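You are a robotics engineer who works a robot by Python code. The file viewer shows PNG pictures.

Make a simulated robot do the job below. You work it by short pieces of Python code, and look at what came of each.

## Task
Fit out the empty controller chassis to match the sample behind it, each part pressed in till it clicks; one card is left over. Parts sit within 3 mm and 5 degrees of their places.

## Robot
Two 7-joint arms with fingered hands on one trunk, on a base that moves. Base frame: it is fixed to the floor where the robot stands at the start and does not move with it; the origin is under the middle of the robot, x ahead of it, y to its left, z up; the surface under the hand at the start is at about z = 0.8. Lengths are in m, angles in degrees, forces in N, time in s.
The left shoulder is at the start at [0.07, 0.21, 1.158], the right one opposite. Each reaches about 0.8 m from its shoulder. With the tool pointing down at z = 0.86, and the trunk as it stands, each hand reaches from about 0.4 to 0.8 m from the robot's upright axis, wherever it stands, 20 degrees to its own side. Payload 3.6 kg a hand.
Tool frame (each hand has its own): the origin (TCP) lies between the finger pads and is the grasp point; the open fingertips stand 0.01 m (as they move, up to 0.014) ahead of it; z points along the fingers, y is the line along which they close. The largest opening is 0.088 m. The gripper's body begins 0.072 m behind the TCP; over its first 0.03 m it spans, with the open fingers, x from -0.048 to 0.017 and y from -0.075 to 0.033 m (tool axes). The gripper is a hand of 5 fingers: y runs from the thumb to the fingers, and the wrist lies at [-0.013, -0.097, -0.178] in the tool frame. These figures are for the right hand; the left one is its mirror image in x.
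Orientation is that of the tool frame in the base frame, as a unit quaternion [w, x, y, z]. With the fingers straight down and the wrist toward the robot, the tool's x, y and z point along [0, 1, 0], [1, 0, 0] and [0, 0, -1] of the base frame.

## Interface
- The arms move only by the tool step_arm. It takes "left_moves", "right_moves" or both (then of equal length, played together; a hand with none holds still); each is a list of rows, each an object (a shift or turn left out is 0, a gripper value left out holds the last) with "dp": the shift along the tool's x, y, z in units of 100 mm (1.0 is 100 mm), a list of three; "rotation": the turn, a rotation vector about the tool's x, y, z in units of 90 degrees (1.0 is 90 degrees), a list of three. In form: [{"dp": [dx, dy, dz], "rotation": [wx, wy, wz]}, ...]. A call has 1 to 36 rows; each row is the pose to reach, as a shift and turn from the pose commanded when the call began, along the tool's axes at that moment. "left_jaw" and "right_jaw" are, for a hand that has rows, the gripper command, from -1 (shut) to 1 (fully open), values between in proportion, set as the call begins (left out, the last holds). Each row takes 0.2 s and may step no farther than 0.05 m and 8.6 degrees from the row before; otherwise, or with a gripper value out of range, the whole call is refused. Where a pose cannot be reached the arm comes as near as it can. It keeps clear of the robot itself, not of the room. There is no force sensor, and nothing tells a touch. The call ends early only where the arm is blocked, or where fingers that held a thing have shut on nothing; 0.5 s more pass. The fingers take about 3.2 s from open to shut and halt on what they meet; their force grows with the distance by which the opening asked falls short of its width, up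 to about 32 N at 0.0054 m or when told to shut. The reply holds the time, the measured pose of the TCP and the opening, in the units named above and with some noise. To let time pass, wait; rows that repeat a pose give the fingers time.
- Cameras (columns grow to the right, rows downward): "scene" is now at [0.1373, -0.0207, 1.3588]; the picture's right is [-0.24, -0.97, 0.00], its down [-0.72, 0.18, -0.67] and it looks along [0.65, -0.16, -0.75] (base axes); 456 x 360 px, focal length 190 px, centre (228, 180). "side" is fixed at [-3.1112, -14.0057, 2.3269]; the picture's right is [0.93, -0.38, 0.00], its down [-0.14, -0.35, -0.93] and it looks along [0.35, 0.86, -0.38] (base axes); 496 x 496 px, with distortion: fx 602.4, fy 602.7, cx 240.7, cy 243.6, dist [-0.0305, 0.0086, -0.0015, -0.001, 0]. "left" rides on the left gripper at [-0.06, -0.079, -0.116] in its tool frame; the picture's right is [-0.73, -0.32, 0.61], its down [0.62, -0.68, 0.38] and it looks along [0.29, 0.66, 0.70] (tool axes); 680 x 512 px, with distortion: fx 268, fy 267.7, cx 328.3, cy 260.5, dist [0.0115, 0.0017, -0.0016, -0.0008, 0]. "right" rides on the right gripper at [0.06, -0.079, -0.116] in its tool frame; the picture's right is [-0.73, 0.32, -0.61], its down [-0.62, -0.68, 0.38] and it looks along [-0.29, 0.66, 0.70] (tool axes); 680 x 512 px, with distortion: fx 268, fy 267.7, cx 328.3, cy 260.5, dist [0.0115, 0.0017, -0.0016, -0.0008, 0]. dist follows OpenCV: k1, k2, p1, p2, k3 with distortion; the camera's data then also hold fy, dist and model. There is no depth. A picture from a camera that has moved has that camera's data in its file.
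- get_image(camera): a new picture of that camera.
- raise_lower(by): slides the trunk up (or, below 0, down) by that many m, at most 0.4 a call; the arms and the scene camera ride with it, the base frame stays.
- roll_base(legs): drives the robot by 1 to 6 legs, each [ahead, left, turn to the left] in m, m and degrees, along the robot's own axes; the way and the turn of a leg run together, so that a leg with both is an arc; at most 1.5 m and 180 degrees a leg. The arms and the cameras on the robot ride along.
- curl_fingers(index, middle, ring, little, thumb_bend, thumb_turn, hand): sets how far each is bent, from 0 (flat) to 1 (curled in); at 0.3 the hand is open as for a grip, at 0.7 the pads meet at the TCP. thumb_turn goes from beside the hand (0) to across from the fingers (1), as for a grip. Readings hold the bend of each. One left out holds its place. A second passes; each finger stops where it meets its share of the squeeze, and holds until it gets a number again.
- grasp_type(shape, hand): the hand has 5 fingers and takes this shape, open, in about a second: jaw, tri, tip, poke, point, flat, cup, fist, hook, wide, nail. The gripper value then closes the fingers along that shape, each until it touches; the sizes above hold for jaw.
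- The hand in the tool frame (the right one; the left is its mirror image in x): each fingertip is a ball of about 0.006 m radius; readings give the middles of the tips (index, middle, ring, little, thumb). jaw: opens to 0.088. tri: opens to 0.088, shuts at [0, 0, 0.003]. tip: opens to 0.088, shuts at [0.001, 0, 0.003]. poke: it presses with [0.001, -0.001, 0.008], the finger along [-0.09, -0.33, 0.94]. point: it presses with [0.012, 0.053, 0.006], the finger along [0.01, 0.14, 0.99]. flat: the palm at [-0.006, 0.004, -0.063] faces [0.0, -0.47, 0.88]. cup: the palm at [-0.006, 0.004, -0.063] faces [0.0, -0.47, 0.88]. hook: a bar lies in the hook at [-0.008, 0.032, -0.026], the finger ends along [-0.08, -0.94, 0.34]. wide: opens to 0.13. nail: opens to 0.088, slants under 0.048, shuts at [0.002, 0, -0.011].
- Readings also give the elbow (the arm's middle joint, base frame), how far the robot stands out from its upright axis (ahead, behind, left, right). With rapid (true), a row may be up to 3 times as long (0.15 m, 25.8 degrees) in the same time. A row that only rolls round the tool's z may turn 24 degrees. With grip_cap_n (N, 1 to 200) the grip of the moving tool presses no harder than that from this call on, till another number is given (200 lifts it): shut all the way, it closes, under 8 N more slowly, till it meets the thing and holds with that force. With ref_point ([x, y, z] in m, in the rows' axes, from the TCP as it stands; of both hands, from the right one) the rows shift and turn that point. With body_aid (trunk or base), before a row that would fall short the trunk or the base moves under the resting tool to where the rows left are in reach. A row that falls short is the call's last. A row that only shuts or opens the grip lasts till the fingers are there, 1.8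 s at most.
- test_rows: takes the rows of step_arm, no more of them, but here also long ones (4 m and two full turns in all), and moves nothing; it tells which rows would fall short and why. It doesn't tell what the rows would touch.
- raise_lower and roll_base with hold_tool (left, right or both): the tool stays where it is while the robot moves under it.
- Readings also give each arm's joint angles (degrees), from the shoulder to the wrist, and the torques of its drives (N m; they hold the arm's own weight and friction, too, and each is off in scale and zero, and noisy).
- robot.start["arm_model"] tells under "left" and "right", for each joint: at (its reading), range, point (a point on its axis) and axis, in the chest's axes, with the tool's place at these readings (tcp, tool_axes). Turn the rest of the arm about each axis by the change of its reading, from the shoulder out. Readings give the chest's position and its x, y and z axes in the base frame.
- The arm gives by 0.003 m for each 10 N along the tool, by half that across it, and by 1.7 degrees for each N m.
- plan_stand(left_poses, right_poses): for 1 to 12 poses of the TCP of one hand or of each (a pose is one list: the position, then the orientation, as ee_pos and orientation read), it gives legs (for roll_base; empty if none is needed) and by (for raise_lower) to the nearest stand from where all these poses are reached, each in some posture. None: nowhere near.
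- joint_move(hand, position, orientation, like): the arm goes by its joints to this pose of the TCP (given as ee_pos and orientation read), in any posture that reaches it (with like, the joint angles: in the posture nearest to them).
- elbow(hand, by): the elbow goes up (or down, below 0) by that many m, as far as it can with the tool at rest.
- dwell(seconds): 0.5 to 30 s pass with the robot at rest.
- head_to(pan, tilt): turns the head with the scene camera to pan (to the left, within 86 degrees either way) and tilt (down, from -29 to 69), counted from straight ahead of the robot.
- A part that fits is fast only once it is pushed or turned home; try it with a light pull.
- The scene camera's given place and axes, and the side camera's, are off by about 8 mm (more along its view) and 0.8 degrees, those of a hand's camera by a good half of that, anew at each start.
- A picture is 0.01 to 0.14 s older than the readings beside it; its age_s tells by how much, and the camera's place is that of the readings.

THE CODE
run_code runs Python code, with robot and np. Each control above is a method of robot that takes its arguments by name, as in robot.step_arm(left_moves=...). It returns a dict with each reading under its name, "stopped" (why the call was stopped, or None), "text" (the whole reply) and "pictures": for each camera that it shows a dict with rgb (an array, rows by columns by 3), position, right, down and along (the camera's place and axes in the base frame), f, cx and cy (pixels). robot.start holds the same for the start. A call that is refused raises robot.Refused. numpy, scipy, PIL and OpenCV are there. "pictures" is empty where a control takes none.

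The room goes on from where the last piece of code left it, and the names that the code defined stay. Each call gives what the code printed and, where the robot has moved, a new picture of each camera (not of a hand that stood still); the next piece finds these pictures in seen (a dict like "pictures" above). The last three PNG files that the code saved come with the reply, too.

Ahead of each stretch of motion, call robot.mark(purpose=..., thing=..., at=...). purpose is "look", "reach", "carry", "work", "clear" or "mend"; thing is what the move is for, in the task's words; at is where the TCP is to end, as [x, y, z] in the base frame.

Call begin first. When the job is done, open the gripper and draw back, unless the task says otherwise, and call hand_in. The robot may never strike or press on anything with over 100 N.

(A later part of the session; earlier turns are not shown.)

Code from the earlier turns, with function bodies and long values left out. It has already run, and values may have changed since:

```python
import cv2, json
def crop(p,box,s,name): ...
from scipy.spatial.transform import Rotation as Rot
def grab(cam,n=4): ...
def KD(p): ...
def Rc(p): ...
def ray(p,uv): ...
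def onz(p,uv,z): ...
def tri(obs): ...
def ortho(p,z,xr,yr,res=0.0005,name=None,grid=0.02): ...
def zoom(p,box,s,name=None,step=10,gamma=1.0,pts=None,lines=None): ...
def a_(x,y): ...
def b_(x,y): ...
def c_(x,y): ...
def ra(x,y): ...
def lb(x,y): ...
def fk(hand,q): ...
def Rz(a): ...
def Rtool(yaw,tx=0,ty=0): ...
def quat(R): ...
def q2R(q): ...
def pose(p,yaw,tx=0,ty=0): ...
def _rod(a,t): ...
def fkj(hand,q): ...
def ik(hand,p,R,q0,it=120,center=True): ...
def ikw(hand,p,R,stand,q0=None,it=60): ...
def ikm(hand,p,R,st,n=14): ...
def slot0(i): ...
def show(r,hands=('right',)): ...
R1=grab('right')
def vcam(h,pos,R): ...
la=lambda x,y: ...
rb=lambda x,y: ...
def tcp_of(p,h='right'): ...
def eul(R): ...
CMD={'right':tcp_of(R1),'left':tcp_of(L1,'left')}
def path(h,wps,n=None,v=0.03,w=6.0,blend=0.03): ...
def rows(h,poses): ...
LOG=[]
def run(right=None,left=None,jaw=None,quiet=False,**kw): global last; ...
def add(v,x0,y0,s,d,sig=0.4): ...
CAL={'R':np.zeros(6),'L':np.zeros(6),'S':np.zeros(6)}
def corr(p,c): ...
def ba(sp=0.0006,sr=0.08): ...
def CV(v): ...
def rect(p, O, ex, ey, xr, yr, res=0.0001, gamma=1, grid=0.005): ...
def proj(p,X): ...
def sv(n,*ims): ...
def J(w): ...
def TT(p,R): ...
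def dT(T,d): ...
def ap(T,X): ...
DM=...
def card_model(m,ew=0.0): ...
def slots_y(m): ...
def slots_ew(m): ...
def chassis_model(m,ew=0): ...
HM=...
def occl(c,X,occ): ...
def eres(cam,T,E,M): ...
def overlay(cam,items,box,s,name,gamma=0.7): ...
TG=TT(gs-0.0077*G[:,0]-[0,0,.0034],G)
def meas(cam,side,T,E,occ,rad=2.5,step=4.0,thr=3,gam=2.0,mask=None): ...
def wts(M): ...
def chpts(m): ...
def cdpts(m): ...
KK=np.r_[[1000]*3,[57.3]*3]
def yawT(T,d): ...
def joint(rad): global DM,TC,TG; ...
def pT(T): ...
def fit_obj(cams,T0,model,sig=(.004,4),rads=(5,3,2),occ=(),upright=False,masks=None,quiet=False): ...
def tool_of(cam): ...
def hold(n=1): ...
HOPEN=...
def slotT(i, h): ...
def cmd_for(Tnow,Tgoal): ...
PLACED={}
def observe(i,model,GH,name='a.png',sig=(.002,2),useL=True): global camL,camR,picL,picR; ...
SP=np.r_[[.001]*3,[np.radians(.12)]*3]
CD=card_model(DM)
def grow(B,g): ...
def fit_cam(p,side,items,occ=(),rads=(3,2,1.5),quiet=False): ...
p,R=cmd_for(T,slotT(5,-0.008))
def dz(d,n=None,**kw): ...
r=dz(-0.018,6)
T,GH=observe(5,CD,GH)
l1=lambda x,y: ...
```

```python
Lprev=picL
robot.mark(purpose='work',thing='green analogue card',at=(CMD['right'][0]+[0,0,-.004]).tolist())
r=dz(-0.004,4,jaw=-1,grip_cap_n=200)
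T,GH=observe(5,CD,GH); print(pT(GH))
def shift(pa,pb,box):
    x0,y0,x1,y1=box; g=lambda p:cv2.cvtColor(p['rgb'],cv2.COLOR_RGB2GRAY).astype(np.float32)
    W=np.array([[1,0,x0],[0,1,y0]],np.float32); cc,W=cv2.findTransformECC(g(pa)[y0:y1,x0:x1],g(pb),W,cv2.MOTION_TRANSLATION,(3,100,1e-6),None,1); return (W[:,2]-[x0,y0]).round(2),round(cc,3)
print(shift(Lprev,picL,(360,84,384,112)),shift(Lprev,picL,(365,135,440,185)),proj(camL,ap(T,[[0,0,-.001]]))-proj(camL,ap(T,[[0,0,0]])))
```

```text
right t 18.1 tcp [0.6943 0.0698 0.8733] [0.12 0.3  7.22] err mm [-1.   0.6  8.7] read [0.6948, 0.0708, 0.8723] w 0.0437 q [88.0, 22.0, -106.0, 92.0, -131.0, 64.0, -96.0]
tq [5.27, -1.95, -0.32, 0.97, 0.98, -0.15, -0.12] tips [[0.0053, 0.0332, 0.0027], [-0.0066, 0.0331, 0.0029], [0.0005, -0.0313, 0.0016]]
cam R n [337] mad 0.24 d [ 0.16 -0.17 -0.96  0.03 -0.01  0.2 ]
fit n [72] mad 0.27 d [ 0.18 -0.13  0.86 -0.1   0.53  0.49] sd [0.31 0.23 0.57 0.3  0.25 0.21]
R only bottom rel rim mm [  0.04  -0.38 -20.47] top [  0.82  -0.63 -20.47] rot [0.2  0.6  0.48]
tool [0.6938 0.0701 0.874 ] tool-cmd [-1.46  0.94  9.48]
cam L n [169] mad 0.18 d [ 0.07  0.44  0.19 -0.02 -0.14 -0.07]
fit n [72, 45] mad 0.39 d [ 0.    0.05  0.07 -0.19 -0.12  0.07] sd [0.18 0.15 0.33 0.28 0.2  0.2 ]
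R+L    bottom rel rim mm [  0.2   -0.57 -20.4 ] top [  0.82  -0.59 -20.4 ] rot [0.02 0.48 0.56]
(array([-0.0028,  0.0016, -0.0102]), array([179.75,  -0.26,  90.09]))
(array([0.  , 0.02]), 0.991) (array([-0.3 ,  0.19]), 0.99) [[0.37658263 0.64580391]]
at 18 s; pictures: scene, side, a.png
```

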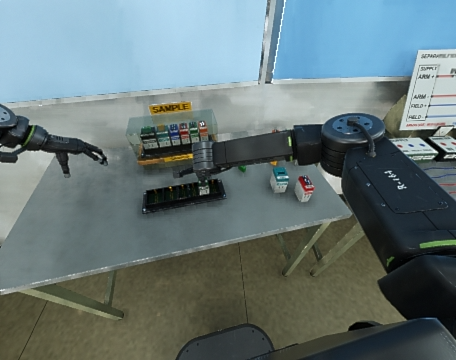

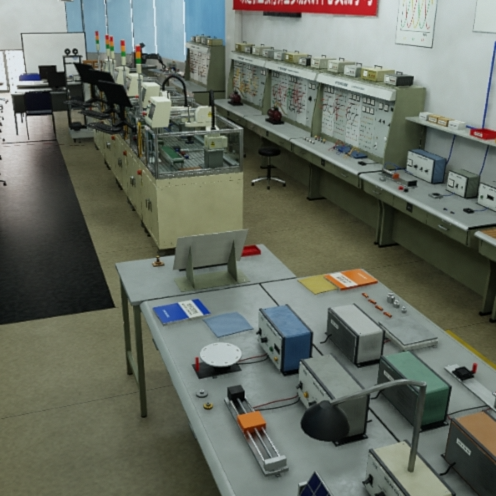

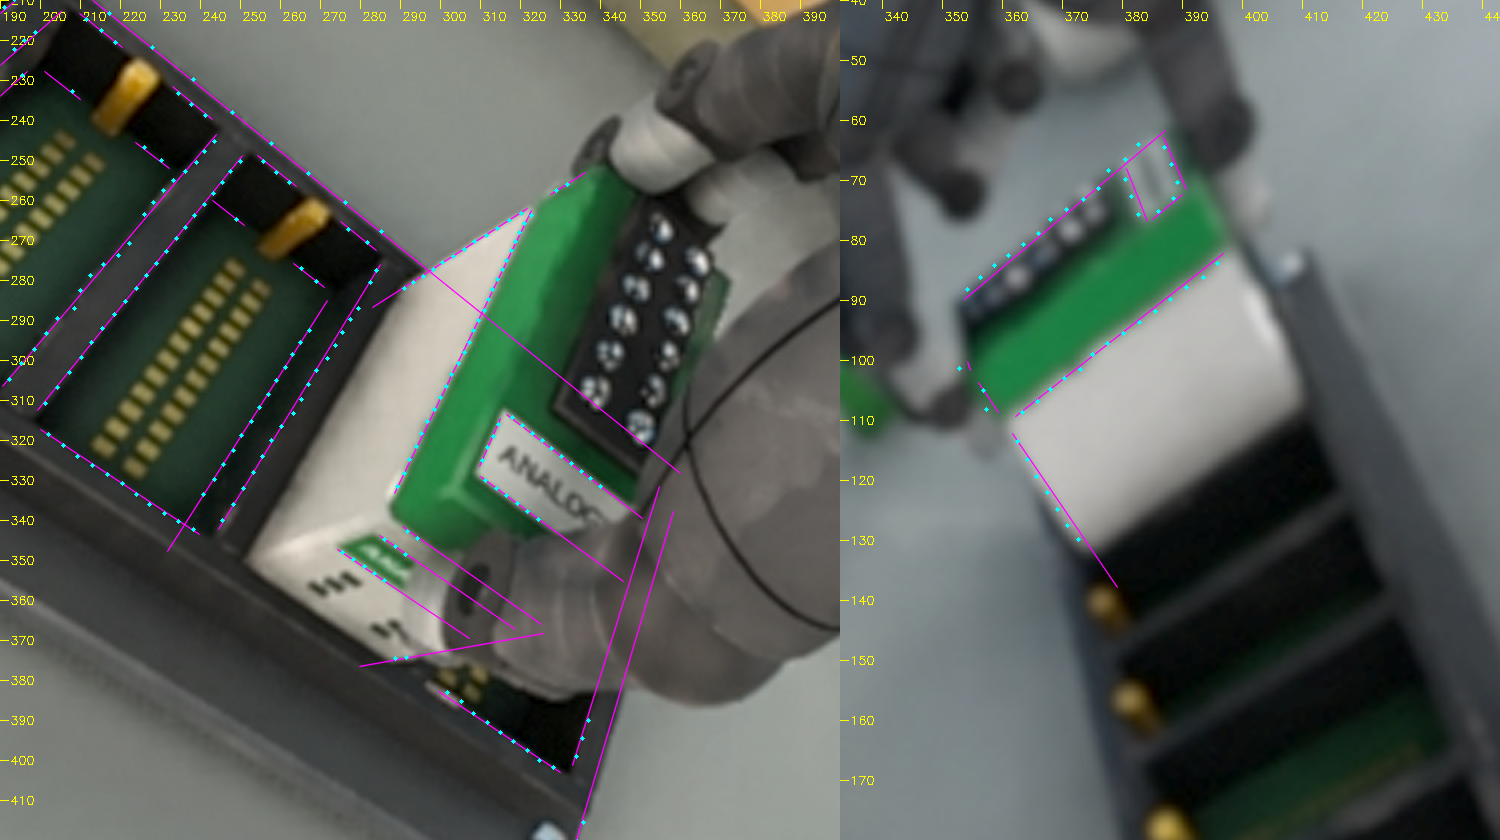

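```python
Lprev=picL
robot.mark(purpose='work',thing='green analogue card',at=(CMD['right'][0]+[0,0,.0125]).tolist())
r=dz(0.0125,3)
T,GH=observe(5,CD,GH); print(pT(GH))
print(shift(Lprev,picL,(360,84,384,112)),shift(Lprev,picL,(365,135,440,185)))
```

```text
right t 18.9 tcp [0.6943 0.0685 0.8743] [0.07 0.73 7.09] err mm [-0.9 -0.7 -2.7] read [0.6946, 0.0709, 0.8732] w 0.0427 q [88.0, 22.0, -106.0, 92.0, -131.0, 65.0, -96.0]
tq [16.59, -0.99, 6.5, 1.1, -0.32, -0.15, 0.04] tips [[0.0053, 0.0332, 0.0027], [-0.0066, 0.0331, 0.0029], [0.0005, -0.0313, 0.0016]]
cam R n [362] mad 0.32 d [-1.08 -1.03 -1.1   0.08  0.07  0.07]
fit n [75] mad 0.28 d [-0.95  0.61  0.25  0.06 -0.83 -0.64] sd [0.29 0.25 0.55 0.33 0.24 0.21]
R only bottom rel rim mm [  0.06  -0.04 -19.18] top [  0.1    0.1  -19.18] rot [-0.11  0.03 -0.13]
tool [0.694  0.0702 0.875 ] tool-cmd [-1.3   1.   -2.06]
cam L n [174] mad 0.15 d [-0.45  0.51 -0.09  0.14 -0.06 -0.02]
fit n [75, 44] mad 0.4 d [ 0.61 -0.44 -1.14  0.17  0.23  0.15] sd [0.19 0.16 0.34 0.28 0.2  0.23]
R+L    bottom rel rim mm [  0.36  -0.27 -20.32] top [  0.71  -0.35 -20.32] rot [0.06 0.26 0.02]
(array([-0.0027,  0.0012, -0.0094]), array([179.97,   0.34,  90.58]))
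(array([ 1.23, -1.68]), 0.993) (array([ 0.9 , -1.31]), 0.984)
at 19 s; pictures: scene, side, a.png
```

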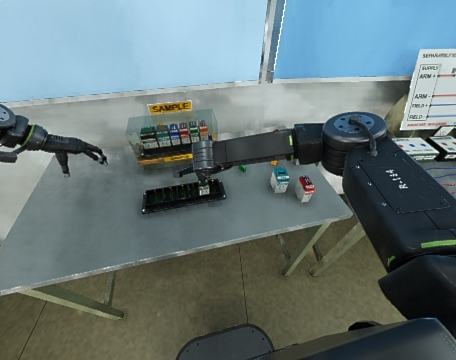

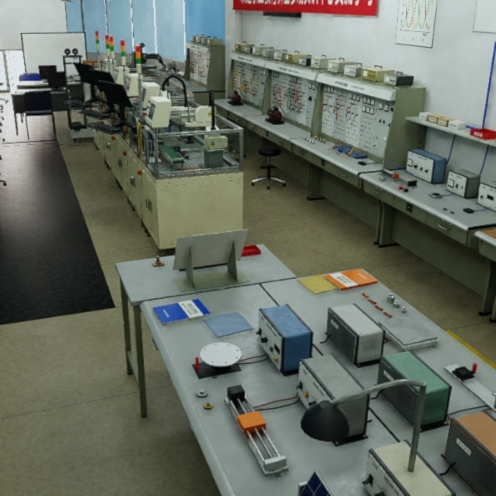

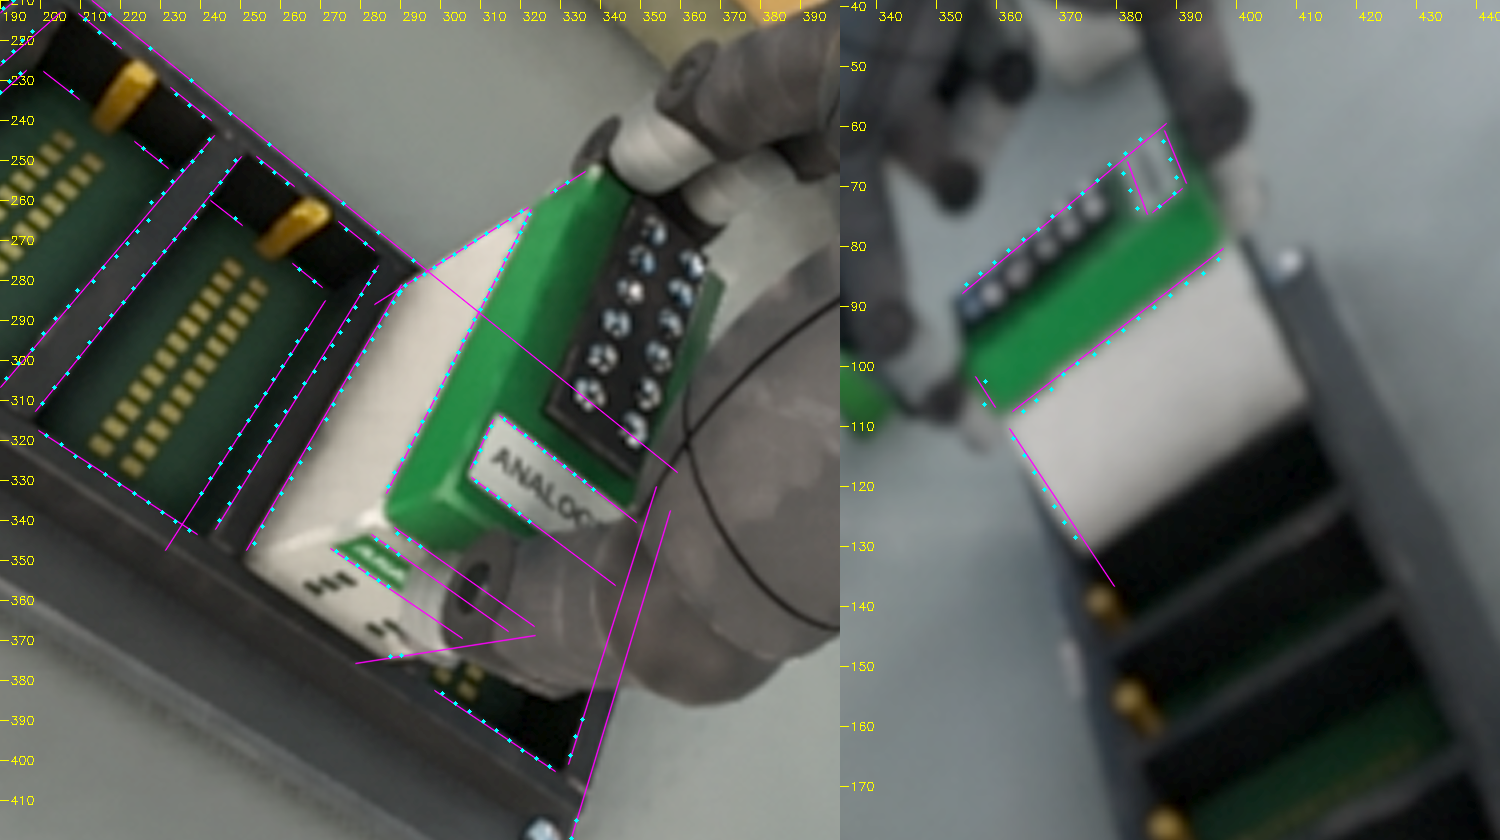

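```python
ZT=TG[2,3]; EW=slots_ew(DM); print(EW)
CPU=card_model(DM,EW[1]); POW=card_model(DM,EW[0])
def init_from(v,fl,fr,ew=0):
    P=onz(CV(v),[fl,fr],ZT-DM['H']); d=P[0]-P[1]; yaw=np.degrees(np.arctan2(d[1],d[0]))-90; R=Rz(yaw)
    return TT(P.mean(0)+R[:,0]*DM['D']+[0,0,DM['H']],R)
LOOSE={'red':(init_from('R0',a_(314,1137),a_(388,1184)),CD,['R0','R1']),'blue':(init_from('R0',a_(88,232),a_(143,291)),CD,['R0','R1','L0','L1']),
 'cpu':(init_from('R0',a_(190,858),a_(288,936)),CPU,['R0','R2','L0']),'orange':(init_from('R0',a_(586,560),a_(630,601)),CD,['R0','L0','R1'])}
ims=[]
for k,(T0,m,vs) in list(LOOSE.items()):
    Tn,Ms=fit_obj([(CV(v),v[0]) for v in vs],T0,m,(.004,6),rads=(4,3,2,2),upright=True,masks=[HOPEN if v[0]=='R' else HM['L'] for v in vs]); LOOSE[k]=(Tn,m,vs); print(k,pT(Tn))
    row=[]
    for v,M in list(zip(vs,Ms))[:2]:
        u=proj(CV(v),ap(Tn,[0,0,-.035]))[0].astype(int); row.append(overlay(CV(v),[(Tn,m[0],M)],(u[0]-48,u[1]-48,u[0]+48,u[1]+48),4,None))
    ims.append(np.vstack(row))
sv('a.png',*ims)
```

```text
[np.float64(0.009900560794068133), np.float64(0.006068748446469596), 0, 0, 0, 0]
fit n [73, 68] mad 0.89 d [-0.77  1.49 -0.99 -0.   -0.   -0.09] sd [0.34 0.36 0.65 0.01 0.01 0.4 ]
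red (array([ 0.6451, -0.2808,  0.8718]), array([-0.  , -0.  ,  1.98]))
fit n [62, 68, 50, 94] mad 0.38 d [-1.45 -0.22 -0.24  0.   -0.    0.02] sd [0.23 0.09 0.23 0.01 0.01 0.27]
blue (array([ 0.8763, -0.0418,  0.8726]), array([ 0.  , -0.  , -8.59]))
fit n [59, 136, 83] mad 0.51 d [-1.22  2.    0.38 -0.    0.    0.8 ] sd [0.2  0.2  0.2  0.01 0.01 0.3 ]
cpu (array([ 0.6956, -0.2072,  0.8732]), array([-0.  ,  0.  , -1.54]))
fit n [29, 70, 33] mad 0.49 d [-2.35 -0.32 -1.41 -0.    0.   -4.05] sd [0.82 0.45 0.69 0.01 0.01 0.6 ]
orange (array([ 0.9326, -0.261 ,  0.8714]), array([-0. ,  0. , -4.5]))
at 19 s; pictures: a.png
```

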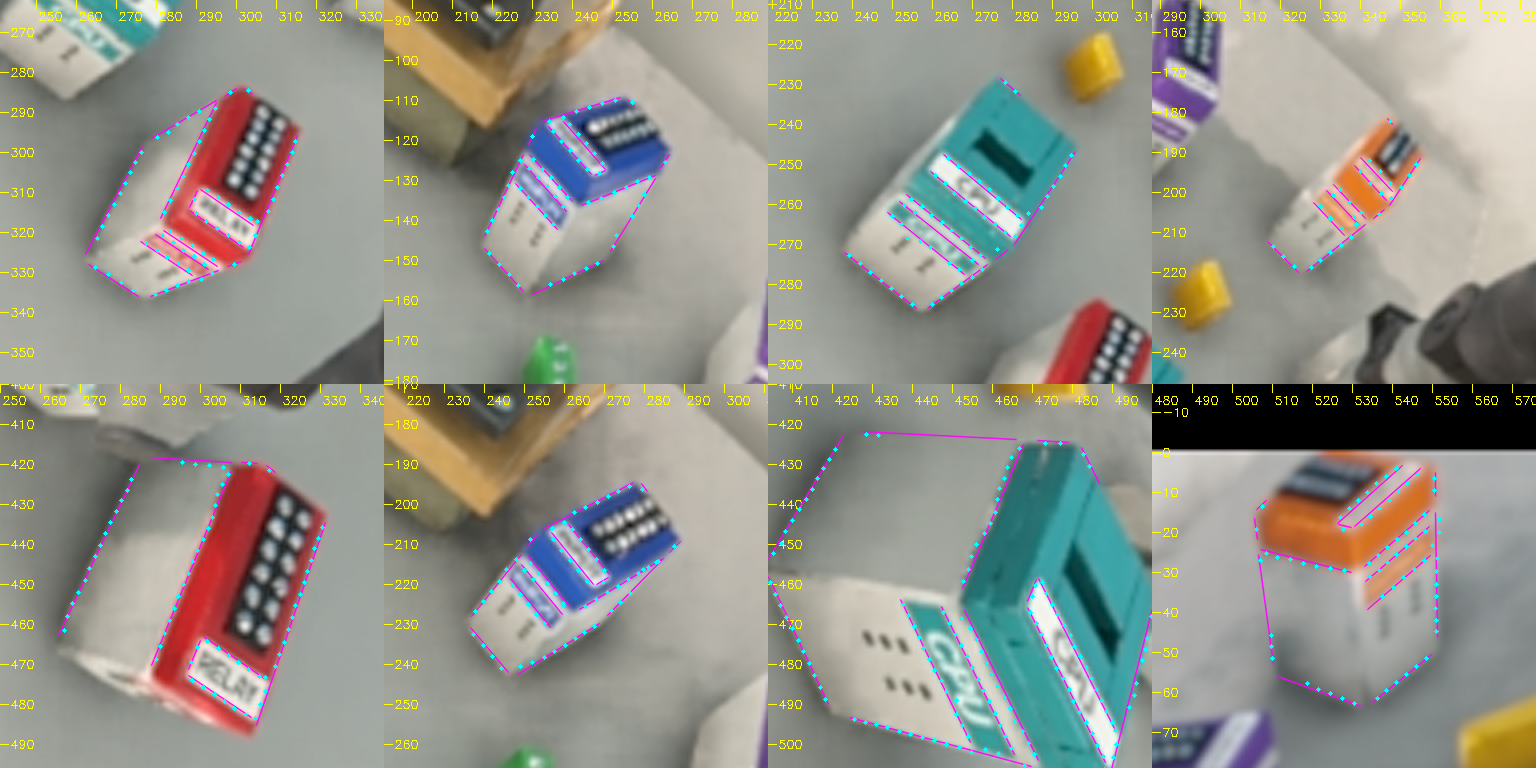

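```python
SEAT=-0.0201
PLACED['green']=(slotT(5,SEAT),CD)
OFF=np.array([-0.0017,0.0005,0.001])
def release(thing,w=0.076):
    robot.mark(purpose='clear',thing=thing,at=CMD['right'][0].tolist()); return run(hold(),jaw=J(w))
def yaw_of(T): return float(np.degrees(np.arctan2(T[1,0],T[0,0])))
def goto_above(k,thing,h=0.035,zt=0.94,**kw):
    T=LOOSE[k][0]; p=T[:3,3]+[0,0,h]-OFF; R=Rtool(yaw_of(T)); p0,Q=CMD['right']
    robot.mark(purpose='reach',thing=thing,at=p.tolist())
    return run(path('right',[([p0[0],p0[1],zt],Q),([p[0],p[1],zt],R),(p,R)],v=0.03,blend=0.025),**kw)
def look_loose(k,sig=(.003,3),rads=(6,4,2,2)):
    global picR,camR
    picR=grab('right',3); camR=corr(picR,CAL['R']); T0,m,vs=LOOSE[k]
    T,Ms=fit_obj([(camR,'R')],T0,m,sig,rads=rads,upright=True,masks=[HOPEN],occ=[(t,grow(mm[1],.002)) for kk,(t,mm,_) in LOOSE.items() if kk!=k]); print(k,pT(T))
    overlay(camR,[(T,m[0],Ms[0])],(195,230,395,420),4,'a.png'); return T
r=release('green analogue card'); print(r['right_fingertips'])
r=goto_above('red','red relay card')
T=look_loose('red')
```

```text
right t 20.8 tcp [0.6927 0.0697 0.8773] [0.12 0.74 7.32] err mm [-2.6  0.5  0.2] read [0.6942, 0.0707, 0.8763] w 0.0781 q [88.0, 23.0, -106.0, 93.0, -130.0, 65.0, -96.0]
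[[0.0075, 0.0444, 0.0024], [-0.0079, 0.0446, 0.0025], [-0.0209, -0.005, -0.0481], [-0.0297, -0.0065, -0.0532], [-0.0003, -0.0445, 0.0033]]
right t 25.2 tcp [ 0.6451 -0.283   0.9073] [0.09 0.08 2.24] err mm [-1.7 -1.7  1.5] read [0.6446, -0.2837, 0.906] w 0.0782 q [92.0, 82.0, -106.0, 114.0, -124.0, 49.0, -130.0]
fit n [159] mad 0.21 d [-0.39  0.01  1.56  0.    0.    0.59] sd [0.09 0.09 0.25 0.01 0.01 0.13]
red (array([ 0.6447, -0.2808,  0.8734]), array([0.  , 0.  , 2.57]))
at 25 s; pictures: scene, right, side, a.png
```

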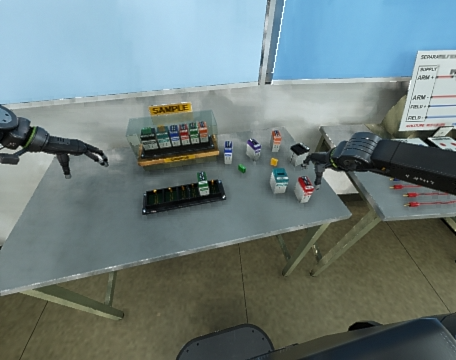

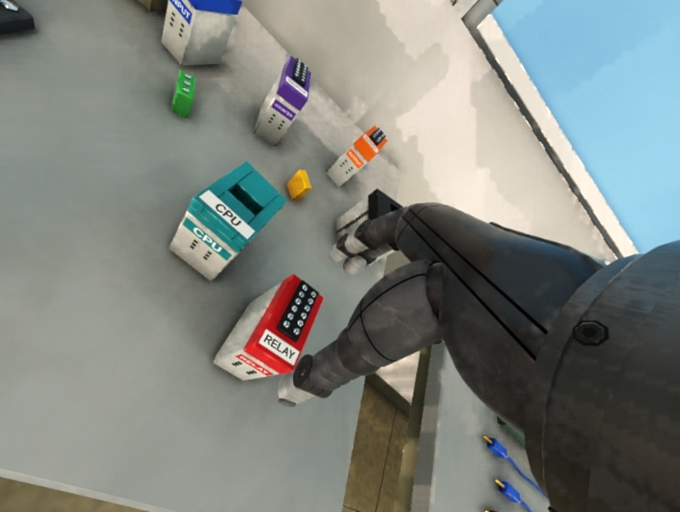

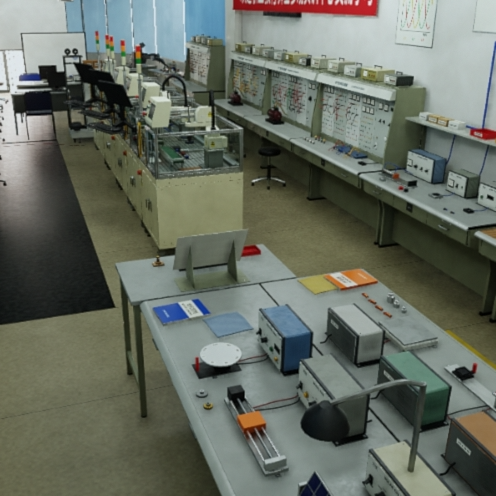

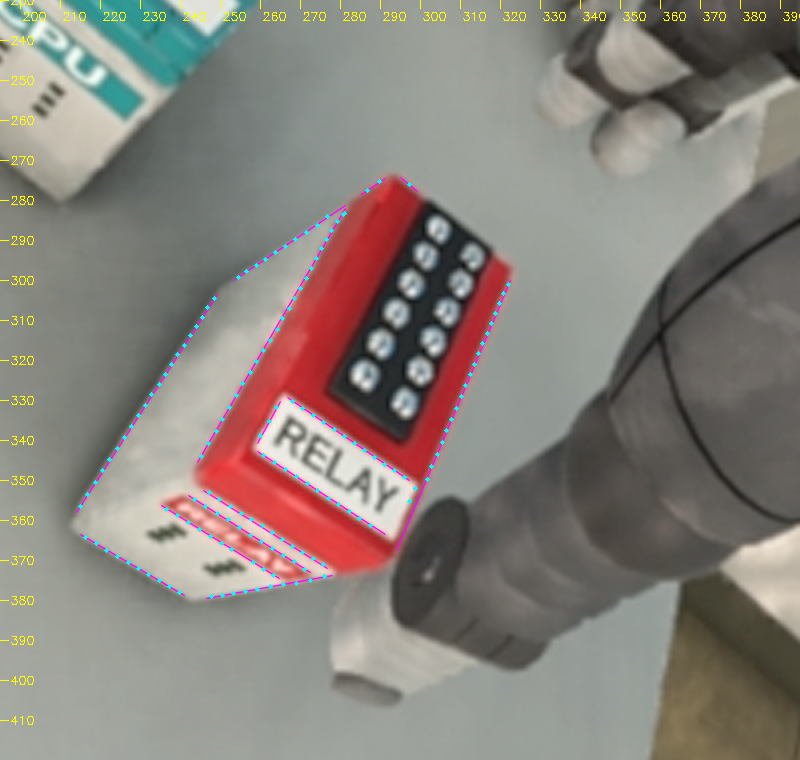

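```python
R6=picR
def descend_grip(T,model,thing,depth=0.010,cap=200):
    global picR,camR
    Tt=tool_of(camR); R=Rtool(yaw_of(T)); goal=T[:3,3]-R@[-0.0005,0.001,-depth]
    dyaw=yaw_of(T)-eul(Tt[:3,:3])[2]; p=CMD['right'][0]+goal-Tt[:3,3]; Rn=Rz(dyaw)@CMD['right'][1]
    robot.mark(purpose='reach',thing=thing,at=p.tolist())
    r=run(path('right',[(p,Rn)],v=0.018))
    if r['stopped']: return None,None
    r=run(hold(),jaw=-1,grip_cap_n=cap); print([r['right_fingertips'][k] for k in (0,1,4)])
    picR=grab('right',3); camR=corr(picR,CAL['R']); T2,Ms=fit_obj([(camR,'R')],T,model,(.003,2),rads=(6,4,2)); GH=np.linalg.inv(tool_of(camR))@T2
    print(pT(T2),pT(GH)); overlay(camR,[(T2,model[0],Ms[0])],(215,225,395,415),4,'b.png'); return T2,GH
def carry(T,i,thing,zt=0.965,h=0.006):
    p,R=cmd_for(T,slotT(i,h)); p0,Q=CMD['right']
    robot.mark(purpose='carry',thing=thing,at=p.tolist())
    return run(path('right',[([p0[0],p0[1],zt],Q),([p[0],p[1],zt],R),(p,R)],v=0.027,blend=0.02))
T,GH=descend_grip(T,CD,'red relay card')
```

```text
right t 26.4 tcp [ 0.644  -0.2786  0.8623] [0.1  0.08 2.23] err mm [-1.4  0.1  0.4] read [0.6451, -0.2793, 0.8613] w 0.0782 q [86.0, 80.0, -108.0, 112.0, -131.0, 44.0, -123.0]
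right t 29.6 tcp [ 0.6443 -0.278   0.8634] [0.17 0.12 2.23] err mm [-1.   0.6  1.5] read [0.6434, -0.2782, 0.8613] w 0.0429 q [86.0, 80.0, -108.0, 112.0, -132.0, 44.0, -123.0]
[[0.0074, 0.0293, 0.0029], [-0.0075, 0.03, 0.0031], [-0.0004, -0.0338, 0.0031]]
fit n [116] mad 0.19 d [-2.75  1.73  0.54 -0.21  0.46 -0.21] sd [0.19 0.15 0.36 0.08 0.1  0.13]
(array([ 0.6419, -0.2792,  0.8739]), array([-0.21,  0.46,  2.36])) (array([-0.001 , -0.0025, -0.0105]), array([179.62,  -0.34,  89.88]))
at 30 s; pictures: scene, right, side, b.png
```

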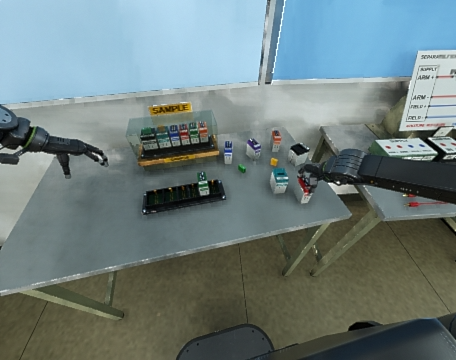

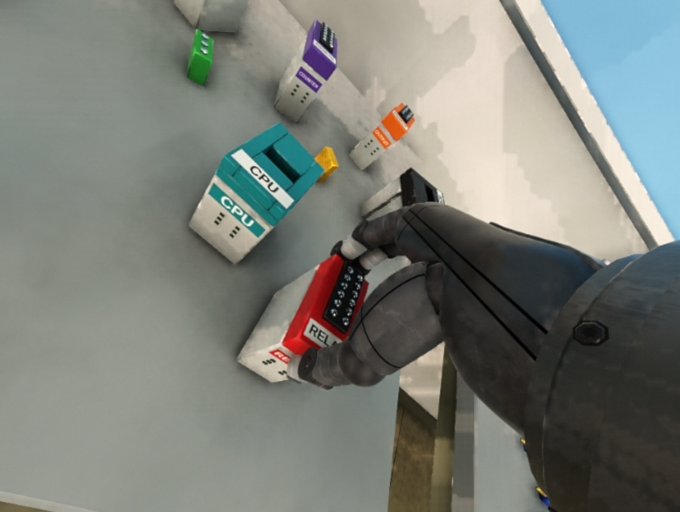

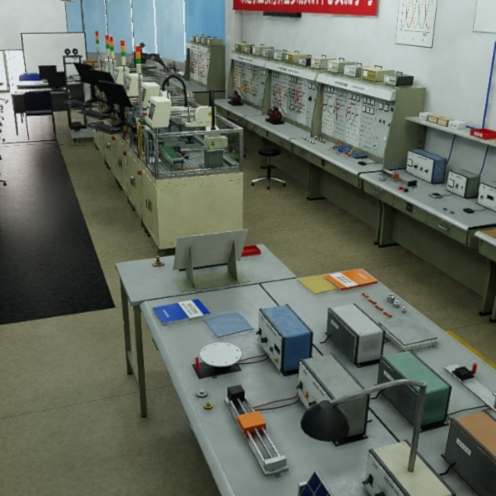

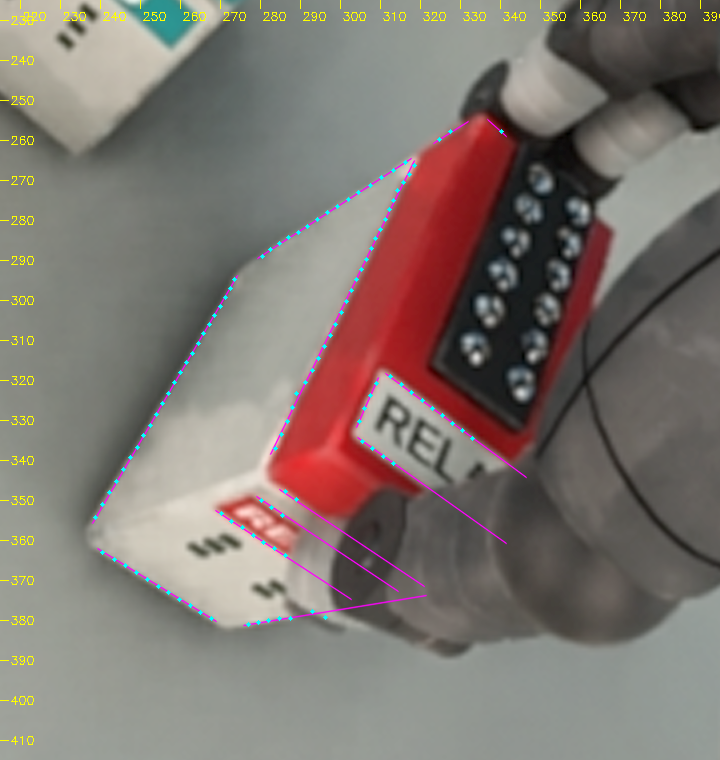

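```python
R7=picR
r=carry(T,4,'red relay card',zt=0.982)
T,GH=observe(4,CD,GH); print(pT(GH))
```

```text
right t 36.0 tcp [0.6921 0.1072 0.9009] [ 0.12 -0.35  6.32] err mm [-2.1  1.7  2.2] read [0.6925, 0.1054, 0.9001] w 0.0429 q [95.0, 15.0, -111.0, 89.0, -125.0, 64.0, -91.0]
cam R n [295, 38] mad 0.3 d [-0.06  1.66 -0.07  0.23  0.19  0.23]
fit n [116] mad 0.13 d [-0.11  0.13  0.11 -0.02 -0.06  0.02] sd [0.19 0.14 0.36 0.08 0.1  0.13]
R only bottom rel rim mm [-1.11  0.33  6.58] top [-1.65  0.57  6.57] rot [-0.18 -0.42 -0.08]
tool [0.6916 0.1062 0.9006] tool-cmd [-2.6   0.75  1.97]
cam L n [144, 0] mad 0.28 d [ 1.18 -2.17  8.41  0.05  0.08  0.  ]
fit n [117, 57] mad 0.37 d [ 0.75 -0.53 -1.46  0.15  0.31  0.21] sd [0.16 0.13 0.31 0.08 0.1  0.14]
R+L    bottom rel rim mm [-0.76 -0.    5.12] top [-0.9   0.04  5.12] rot [-0.03 -0.11  0.13]
(array([-0.0014, -0.0019, -0.0092]), array([179.75,  -0.6 ,  89.65]))
at 36 s; pictures: scene, right, side, a.png
```

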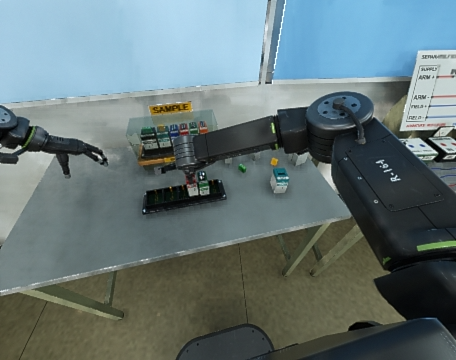

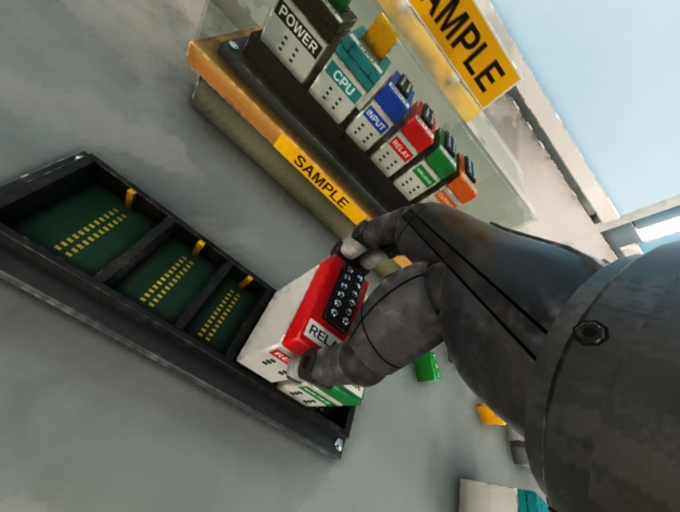

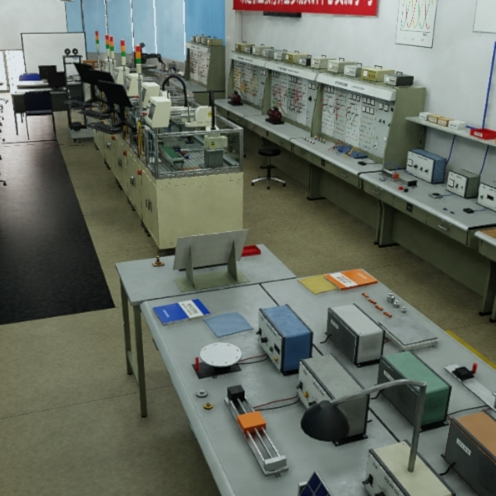

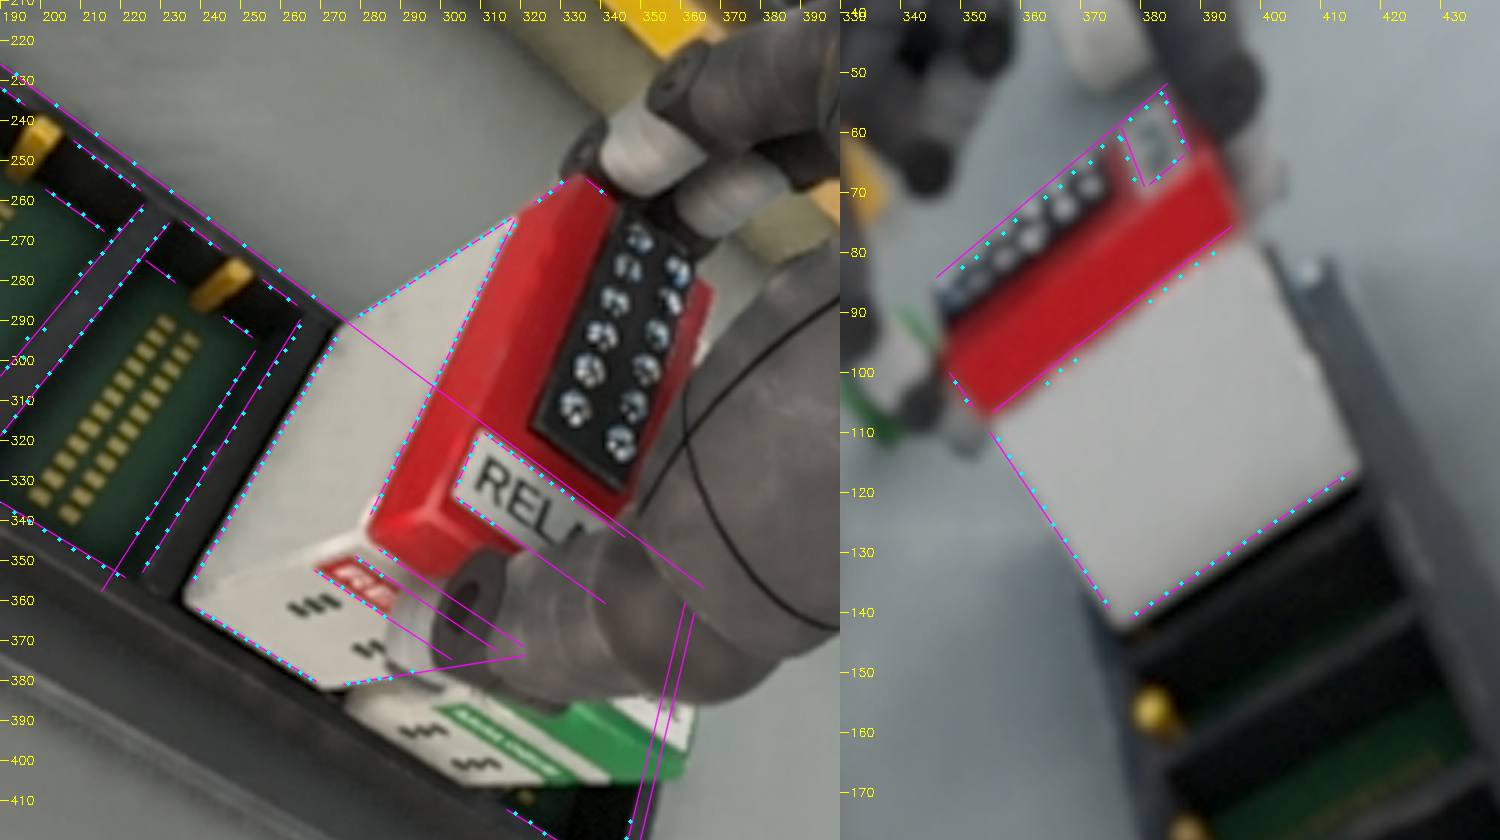

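```python
_fit_cam=fit_cam
def fit_cam(p,side,items,occ=(),rads=None,quiet=False):
    best=None
    for rd in ((3,2,1.5),(1.75,1.5,1.5),(2.25,1.5,1.25,1.5)):
        cam,Ms,x=_fit_cam(p,side,items,occ,rd,True)
        e=np.concatenate([eres(cam,T,m[0],M) for (T,m),M in zip(items,Ms)]); sc=np.exp(-.5*(e/.4)**2).sum()-.5*((x/SP)**2).sum()
        if best is None or sc>best[0]: best=(sc,cam,Ms,x,len(e))
    if not quiet: print('cam',side,'score',round(best[0]),'of',best[4],'d',(best[3]*KK).round(2))
    return best[1:4]
T,GH=observe(4,CD,GH); print(pT(GH))
```

```text
cam R score 227 of 336 d [-0.09  1.63 -0.09  0.23  0.2   0.22]
fit n [116] mad 0.14 d [-0.73  0.51  1.4  -0.14 -0.3  -0.2 ] sd [0.19 0.14 0.36 0.08 0.1  0.13]
R only bottom rel rim mm [-1.1   0.33  6.55] top [-1.63  0.57  6.55] rot [-0.19 -0.41 -0.08]
tool [0.6916 0.1062 0.9007] tool-cmd [-2.61  0.76  1.99]
cam L score 96 of 149 d [-1.11  1.    0.33 -0.02 -0.06 -0.  ]
fit n [116, 66] mad 0.25 d [ 0.29 -0.19 -0.54  0.04  0.11  0.07] sd [0.12 0.1  0.22 0.07 0.08 0.12]
R+L    bottom rel rim mm [-0.95  0.2   6.01] top [-1.34  0.39  6.01] rot [-0.14 -0.3  -0.01]
(array([-0.0011, -0.0023, -0.01  ]), array([179.65,  -0.41,  89.78]))
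at 36 s; pictures: a.png
```

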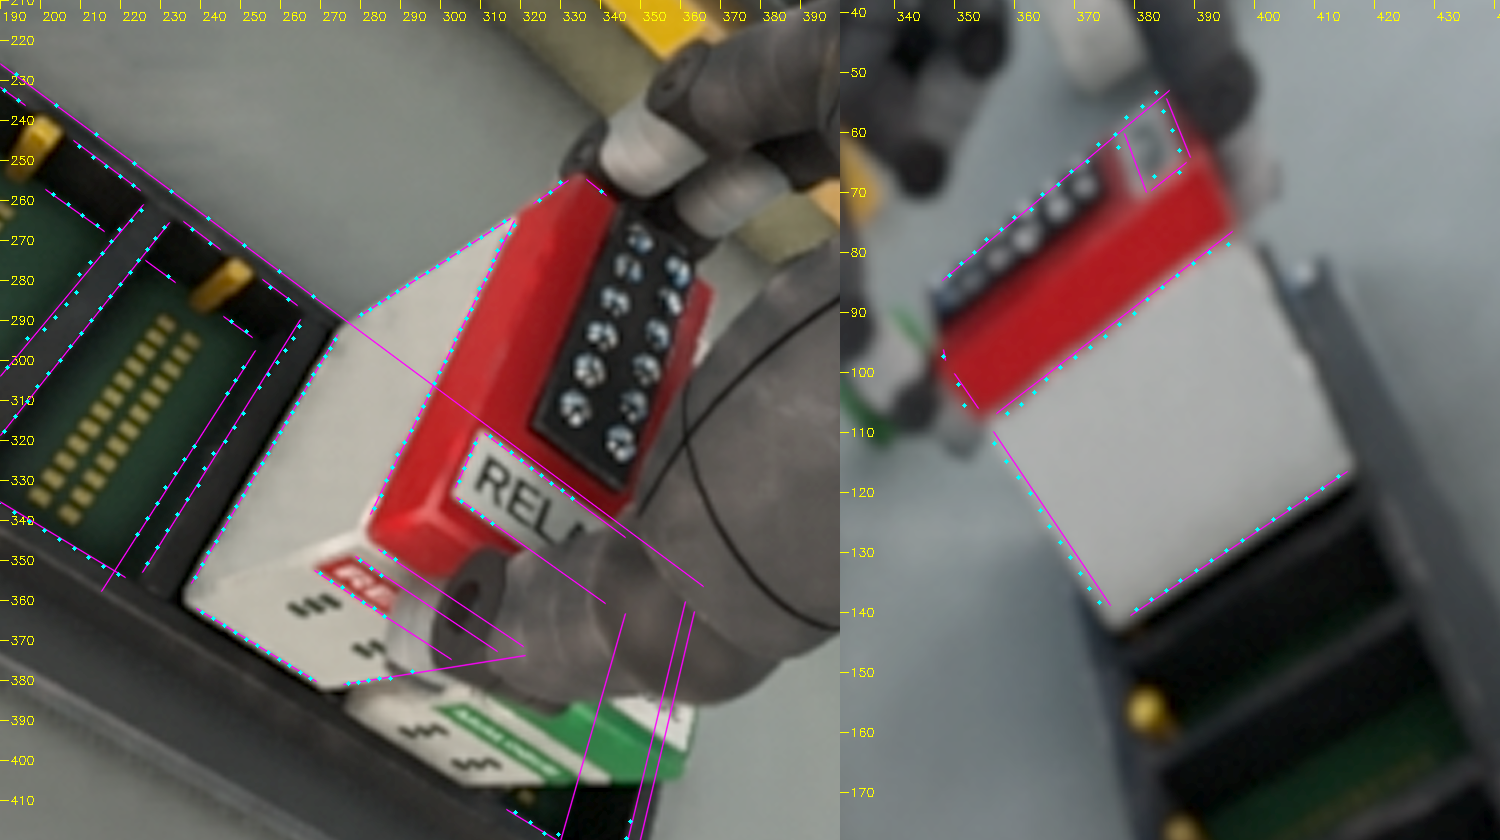

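```python
def enter(T,i,thing,h=-0.005):
    p1,R=cmd_for(T,slotT(i,0.003)); p,R=cmd_for(T,slotT(i,h))
    robot.mark(purpose='carry',thing=thing,at=p.tolist())
    return run([(p1,R)]+[(p1+(p-p1)*k/3,R) for k in (1,2,3)])
r=enter(T,4,'red relay card'); print(r['right_joint torques'],LOG[-2][3]['right_joint torques'])
T,GH=observe(4,CD,GH); print(pT(GH))
```

```text
right t 37.1 tcp [0.6942 0.1041 0.8876] [ 0.13 -0.3   6.31] err mm [-1.3 -1.2 -0.1] read [0.6941, 0.1049, 0.8874] w 0.0426 q [94.0, 15.0, -112.0, 88.0, -126.0, 63.0, -91.0]
[15.43, -0.63, 4.57, -1.07, -0.68, 0.05, 0.02] [15.77, 0.13, 4.91, -0.31, -0.51, 0.09, 0.04]
cam R score 227 of 350 d [-0.7  -0.9  -1.51  0.15  0.13  0.26]
fit n [113] mad 0.97 d [-1.1   1.63  2.85 -3.74 -2.06  0.73] sd [0.5  0.36 0.91 0.15 0.26 0.2 ]
R only bottom rel rim mm [ 2.59 -3.82 -2.78] top [-0.34  1.14 -3.01] rot [-3.84 -2.2   0.73]
tool [0.6938 0.1056 0.8888] tool-cmd [-1.74  0.34  1.16]
cam L score 88 of 137 d [-0.8   0.82  0.32 -0.03 -0.08  0.  ]
fit n [106, 67] mad 0.7 d [ 1.09 -0.62 -2.09  0.11  0.49  0.06] sd [0.16 0.13 0.32 0.12 0.15 0.18]
R+L    bottom rel rim mm [ 3.13 -4.42 -4.81] top [ 0.84  0.4  -5.  ] rot [-3.73 -1.71  0.75]
(array([-0.0002, -0.0022, -0.0109]), array([176.02,   1.14,  88.95]))
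at 37 s; pictures: scene, right, side, a.png
```

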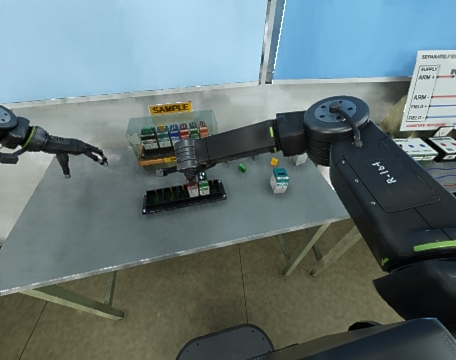

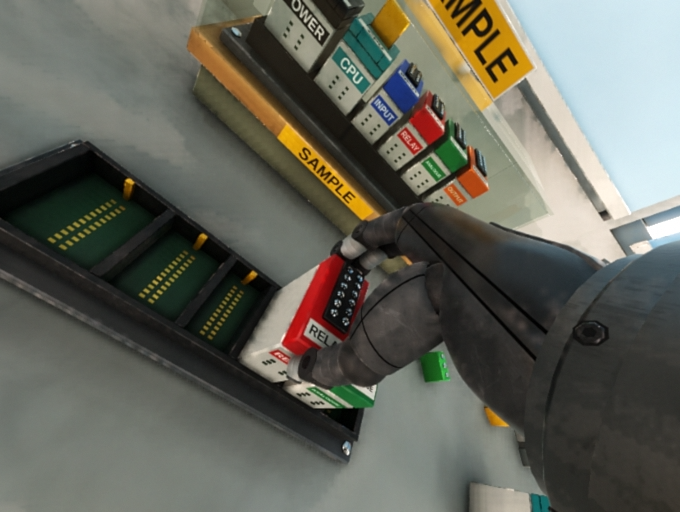

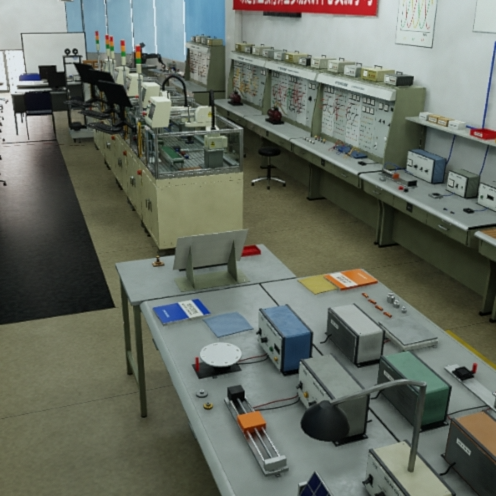

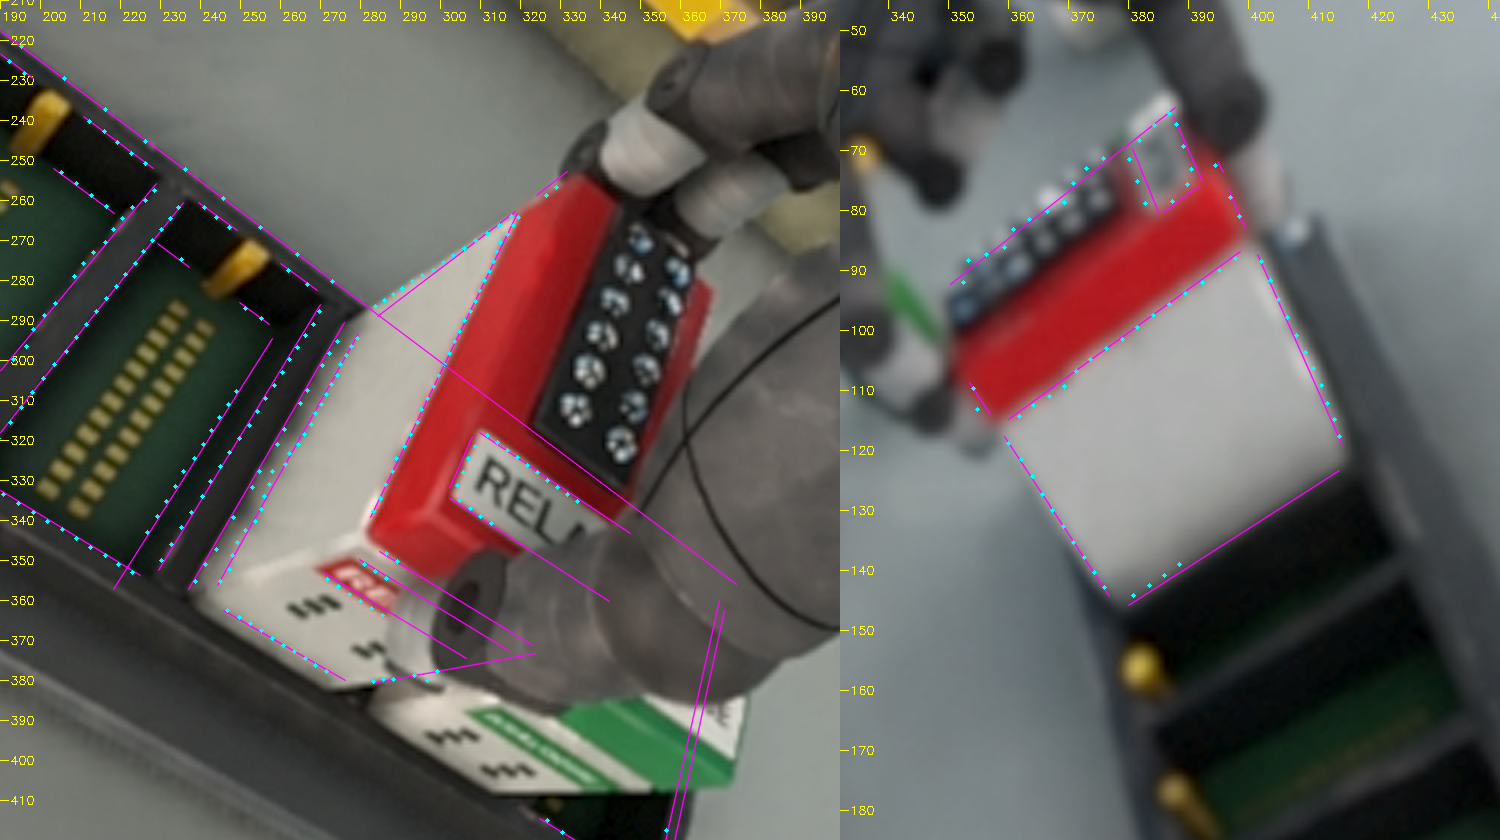

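```python
def nobot(m): return ({k:e for k,e in m[0].items() if not k.startswith('bot')},m[1])
GH=TT([-0.001,-0.0024,-0.0103],Rot.from_euler('xyz',[179.62,-.34,89.85],degrees=True).as_matrix())
robot.mark(purpose='work',thing='red relay card',at=(CMD['right'][0]+[0,0,-.023]).tolist())
r=dz(-0.023,7)
T,GH=observe(4,nobot(CD),GH); print(pT(GH))
```

```text
right t 38.8 tcp [0.6937 0.1046 0.8731] [ 0.16 -0.53  6.22] err mm [-1.9 -0.7  8.4] read [0.6943, 0.1057, 0.8731] w 0.0425 q [92.0, 14.0, -112.0, 87.0, -128.0, 62.0, -90.0]
tq [7.75, 0.43, 0.1, 0.5, 0.53, 0.11, -0.11] tips [[0.0081, 0.0291, 0.0025], [-0.0068, 0.0289, 0.0028], [-0.0005, -0.0348, 0.0031]]
cam R score 228 of 346 d [-0.86 -0.17 -0.69  0.23  0.15  0.3 ]
fit n [75] mad 0.24 d [-0.06 -0.15  0.92  0.18  0.54  0.29] sd [0.22 0.17 0.42 0.25 0.2  0.19]
R only bottom rel rim mm [  0.28  -0.34 -20.07] top [  0.27  -0.51 -20.07] rot [ 0.13 -0.01  0.09]
tool [0.6935 0.1056 0.8734] tool-cmd [-2.03  0.37  8.78]
cam L score 91 of 146 d [-0.32  0.96  0.69 -0.04 -0.08  0.09]
fit n [75, 45] mad 0.41 d [ 0.28 -0.13 -0.45 -0.13  0.06  0.2 ] sd [0.19 0.16 0.36 0.27 0.2  0.19]
R+L    bottom rel rim mm [  0.47  -0.63 -20.52] top [  0.54  -0.63 -20.52] rot [-0.    0.06  0.29]
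(array([-0.0013, -0.0022, -0.0108]), array([179.67,  -0.94,  89.36]))
at 39 s; pictures: scene, right, side, a.png
```

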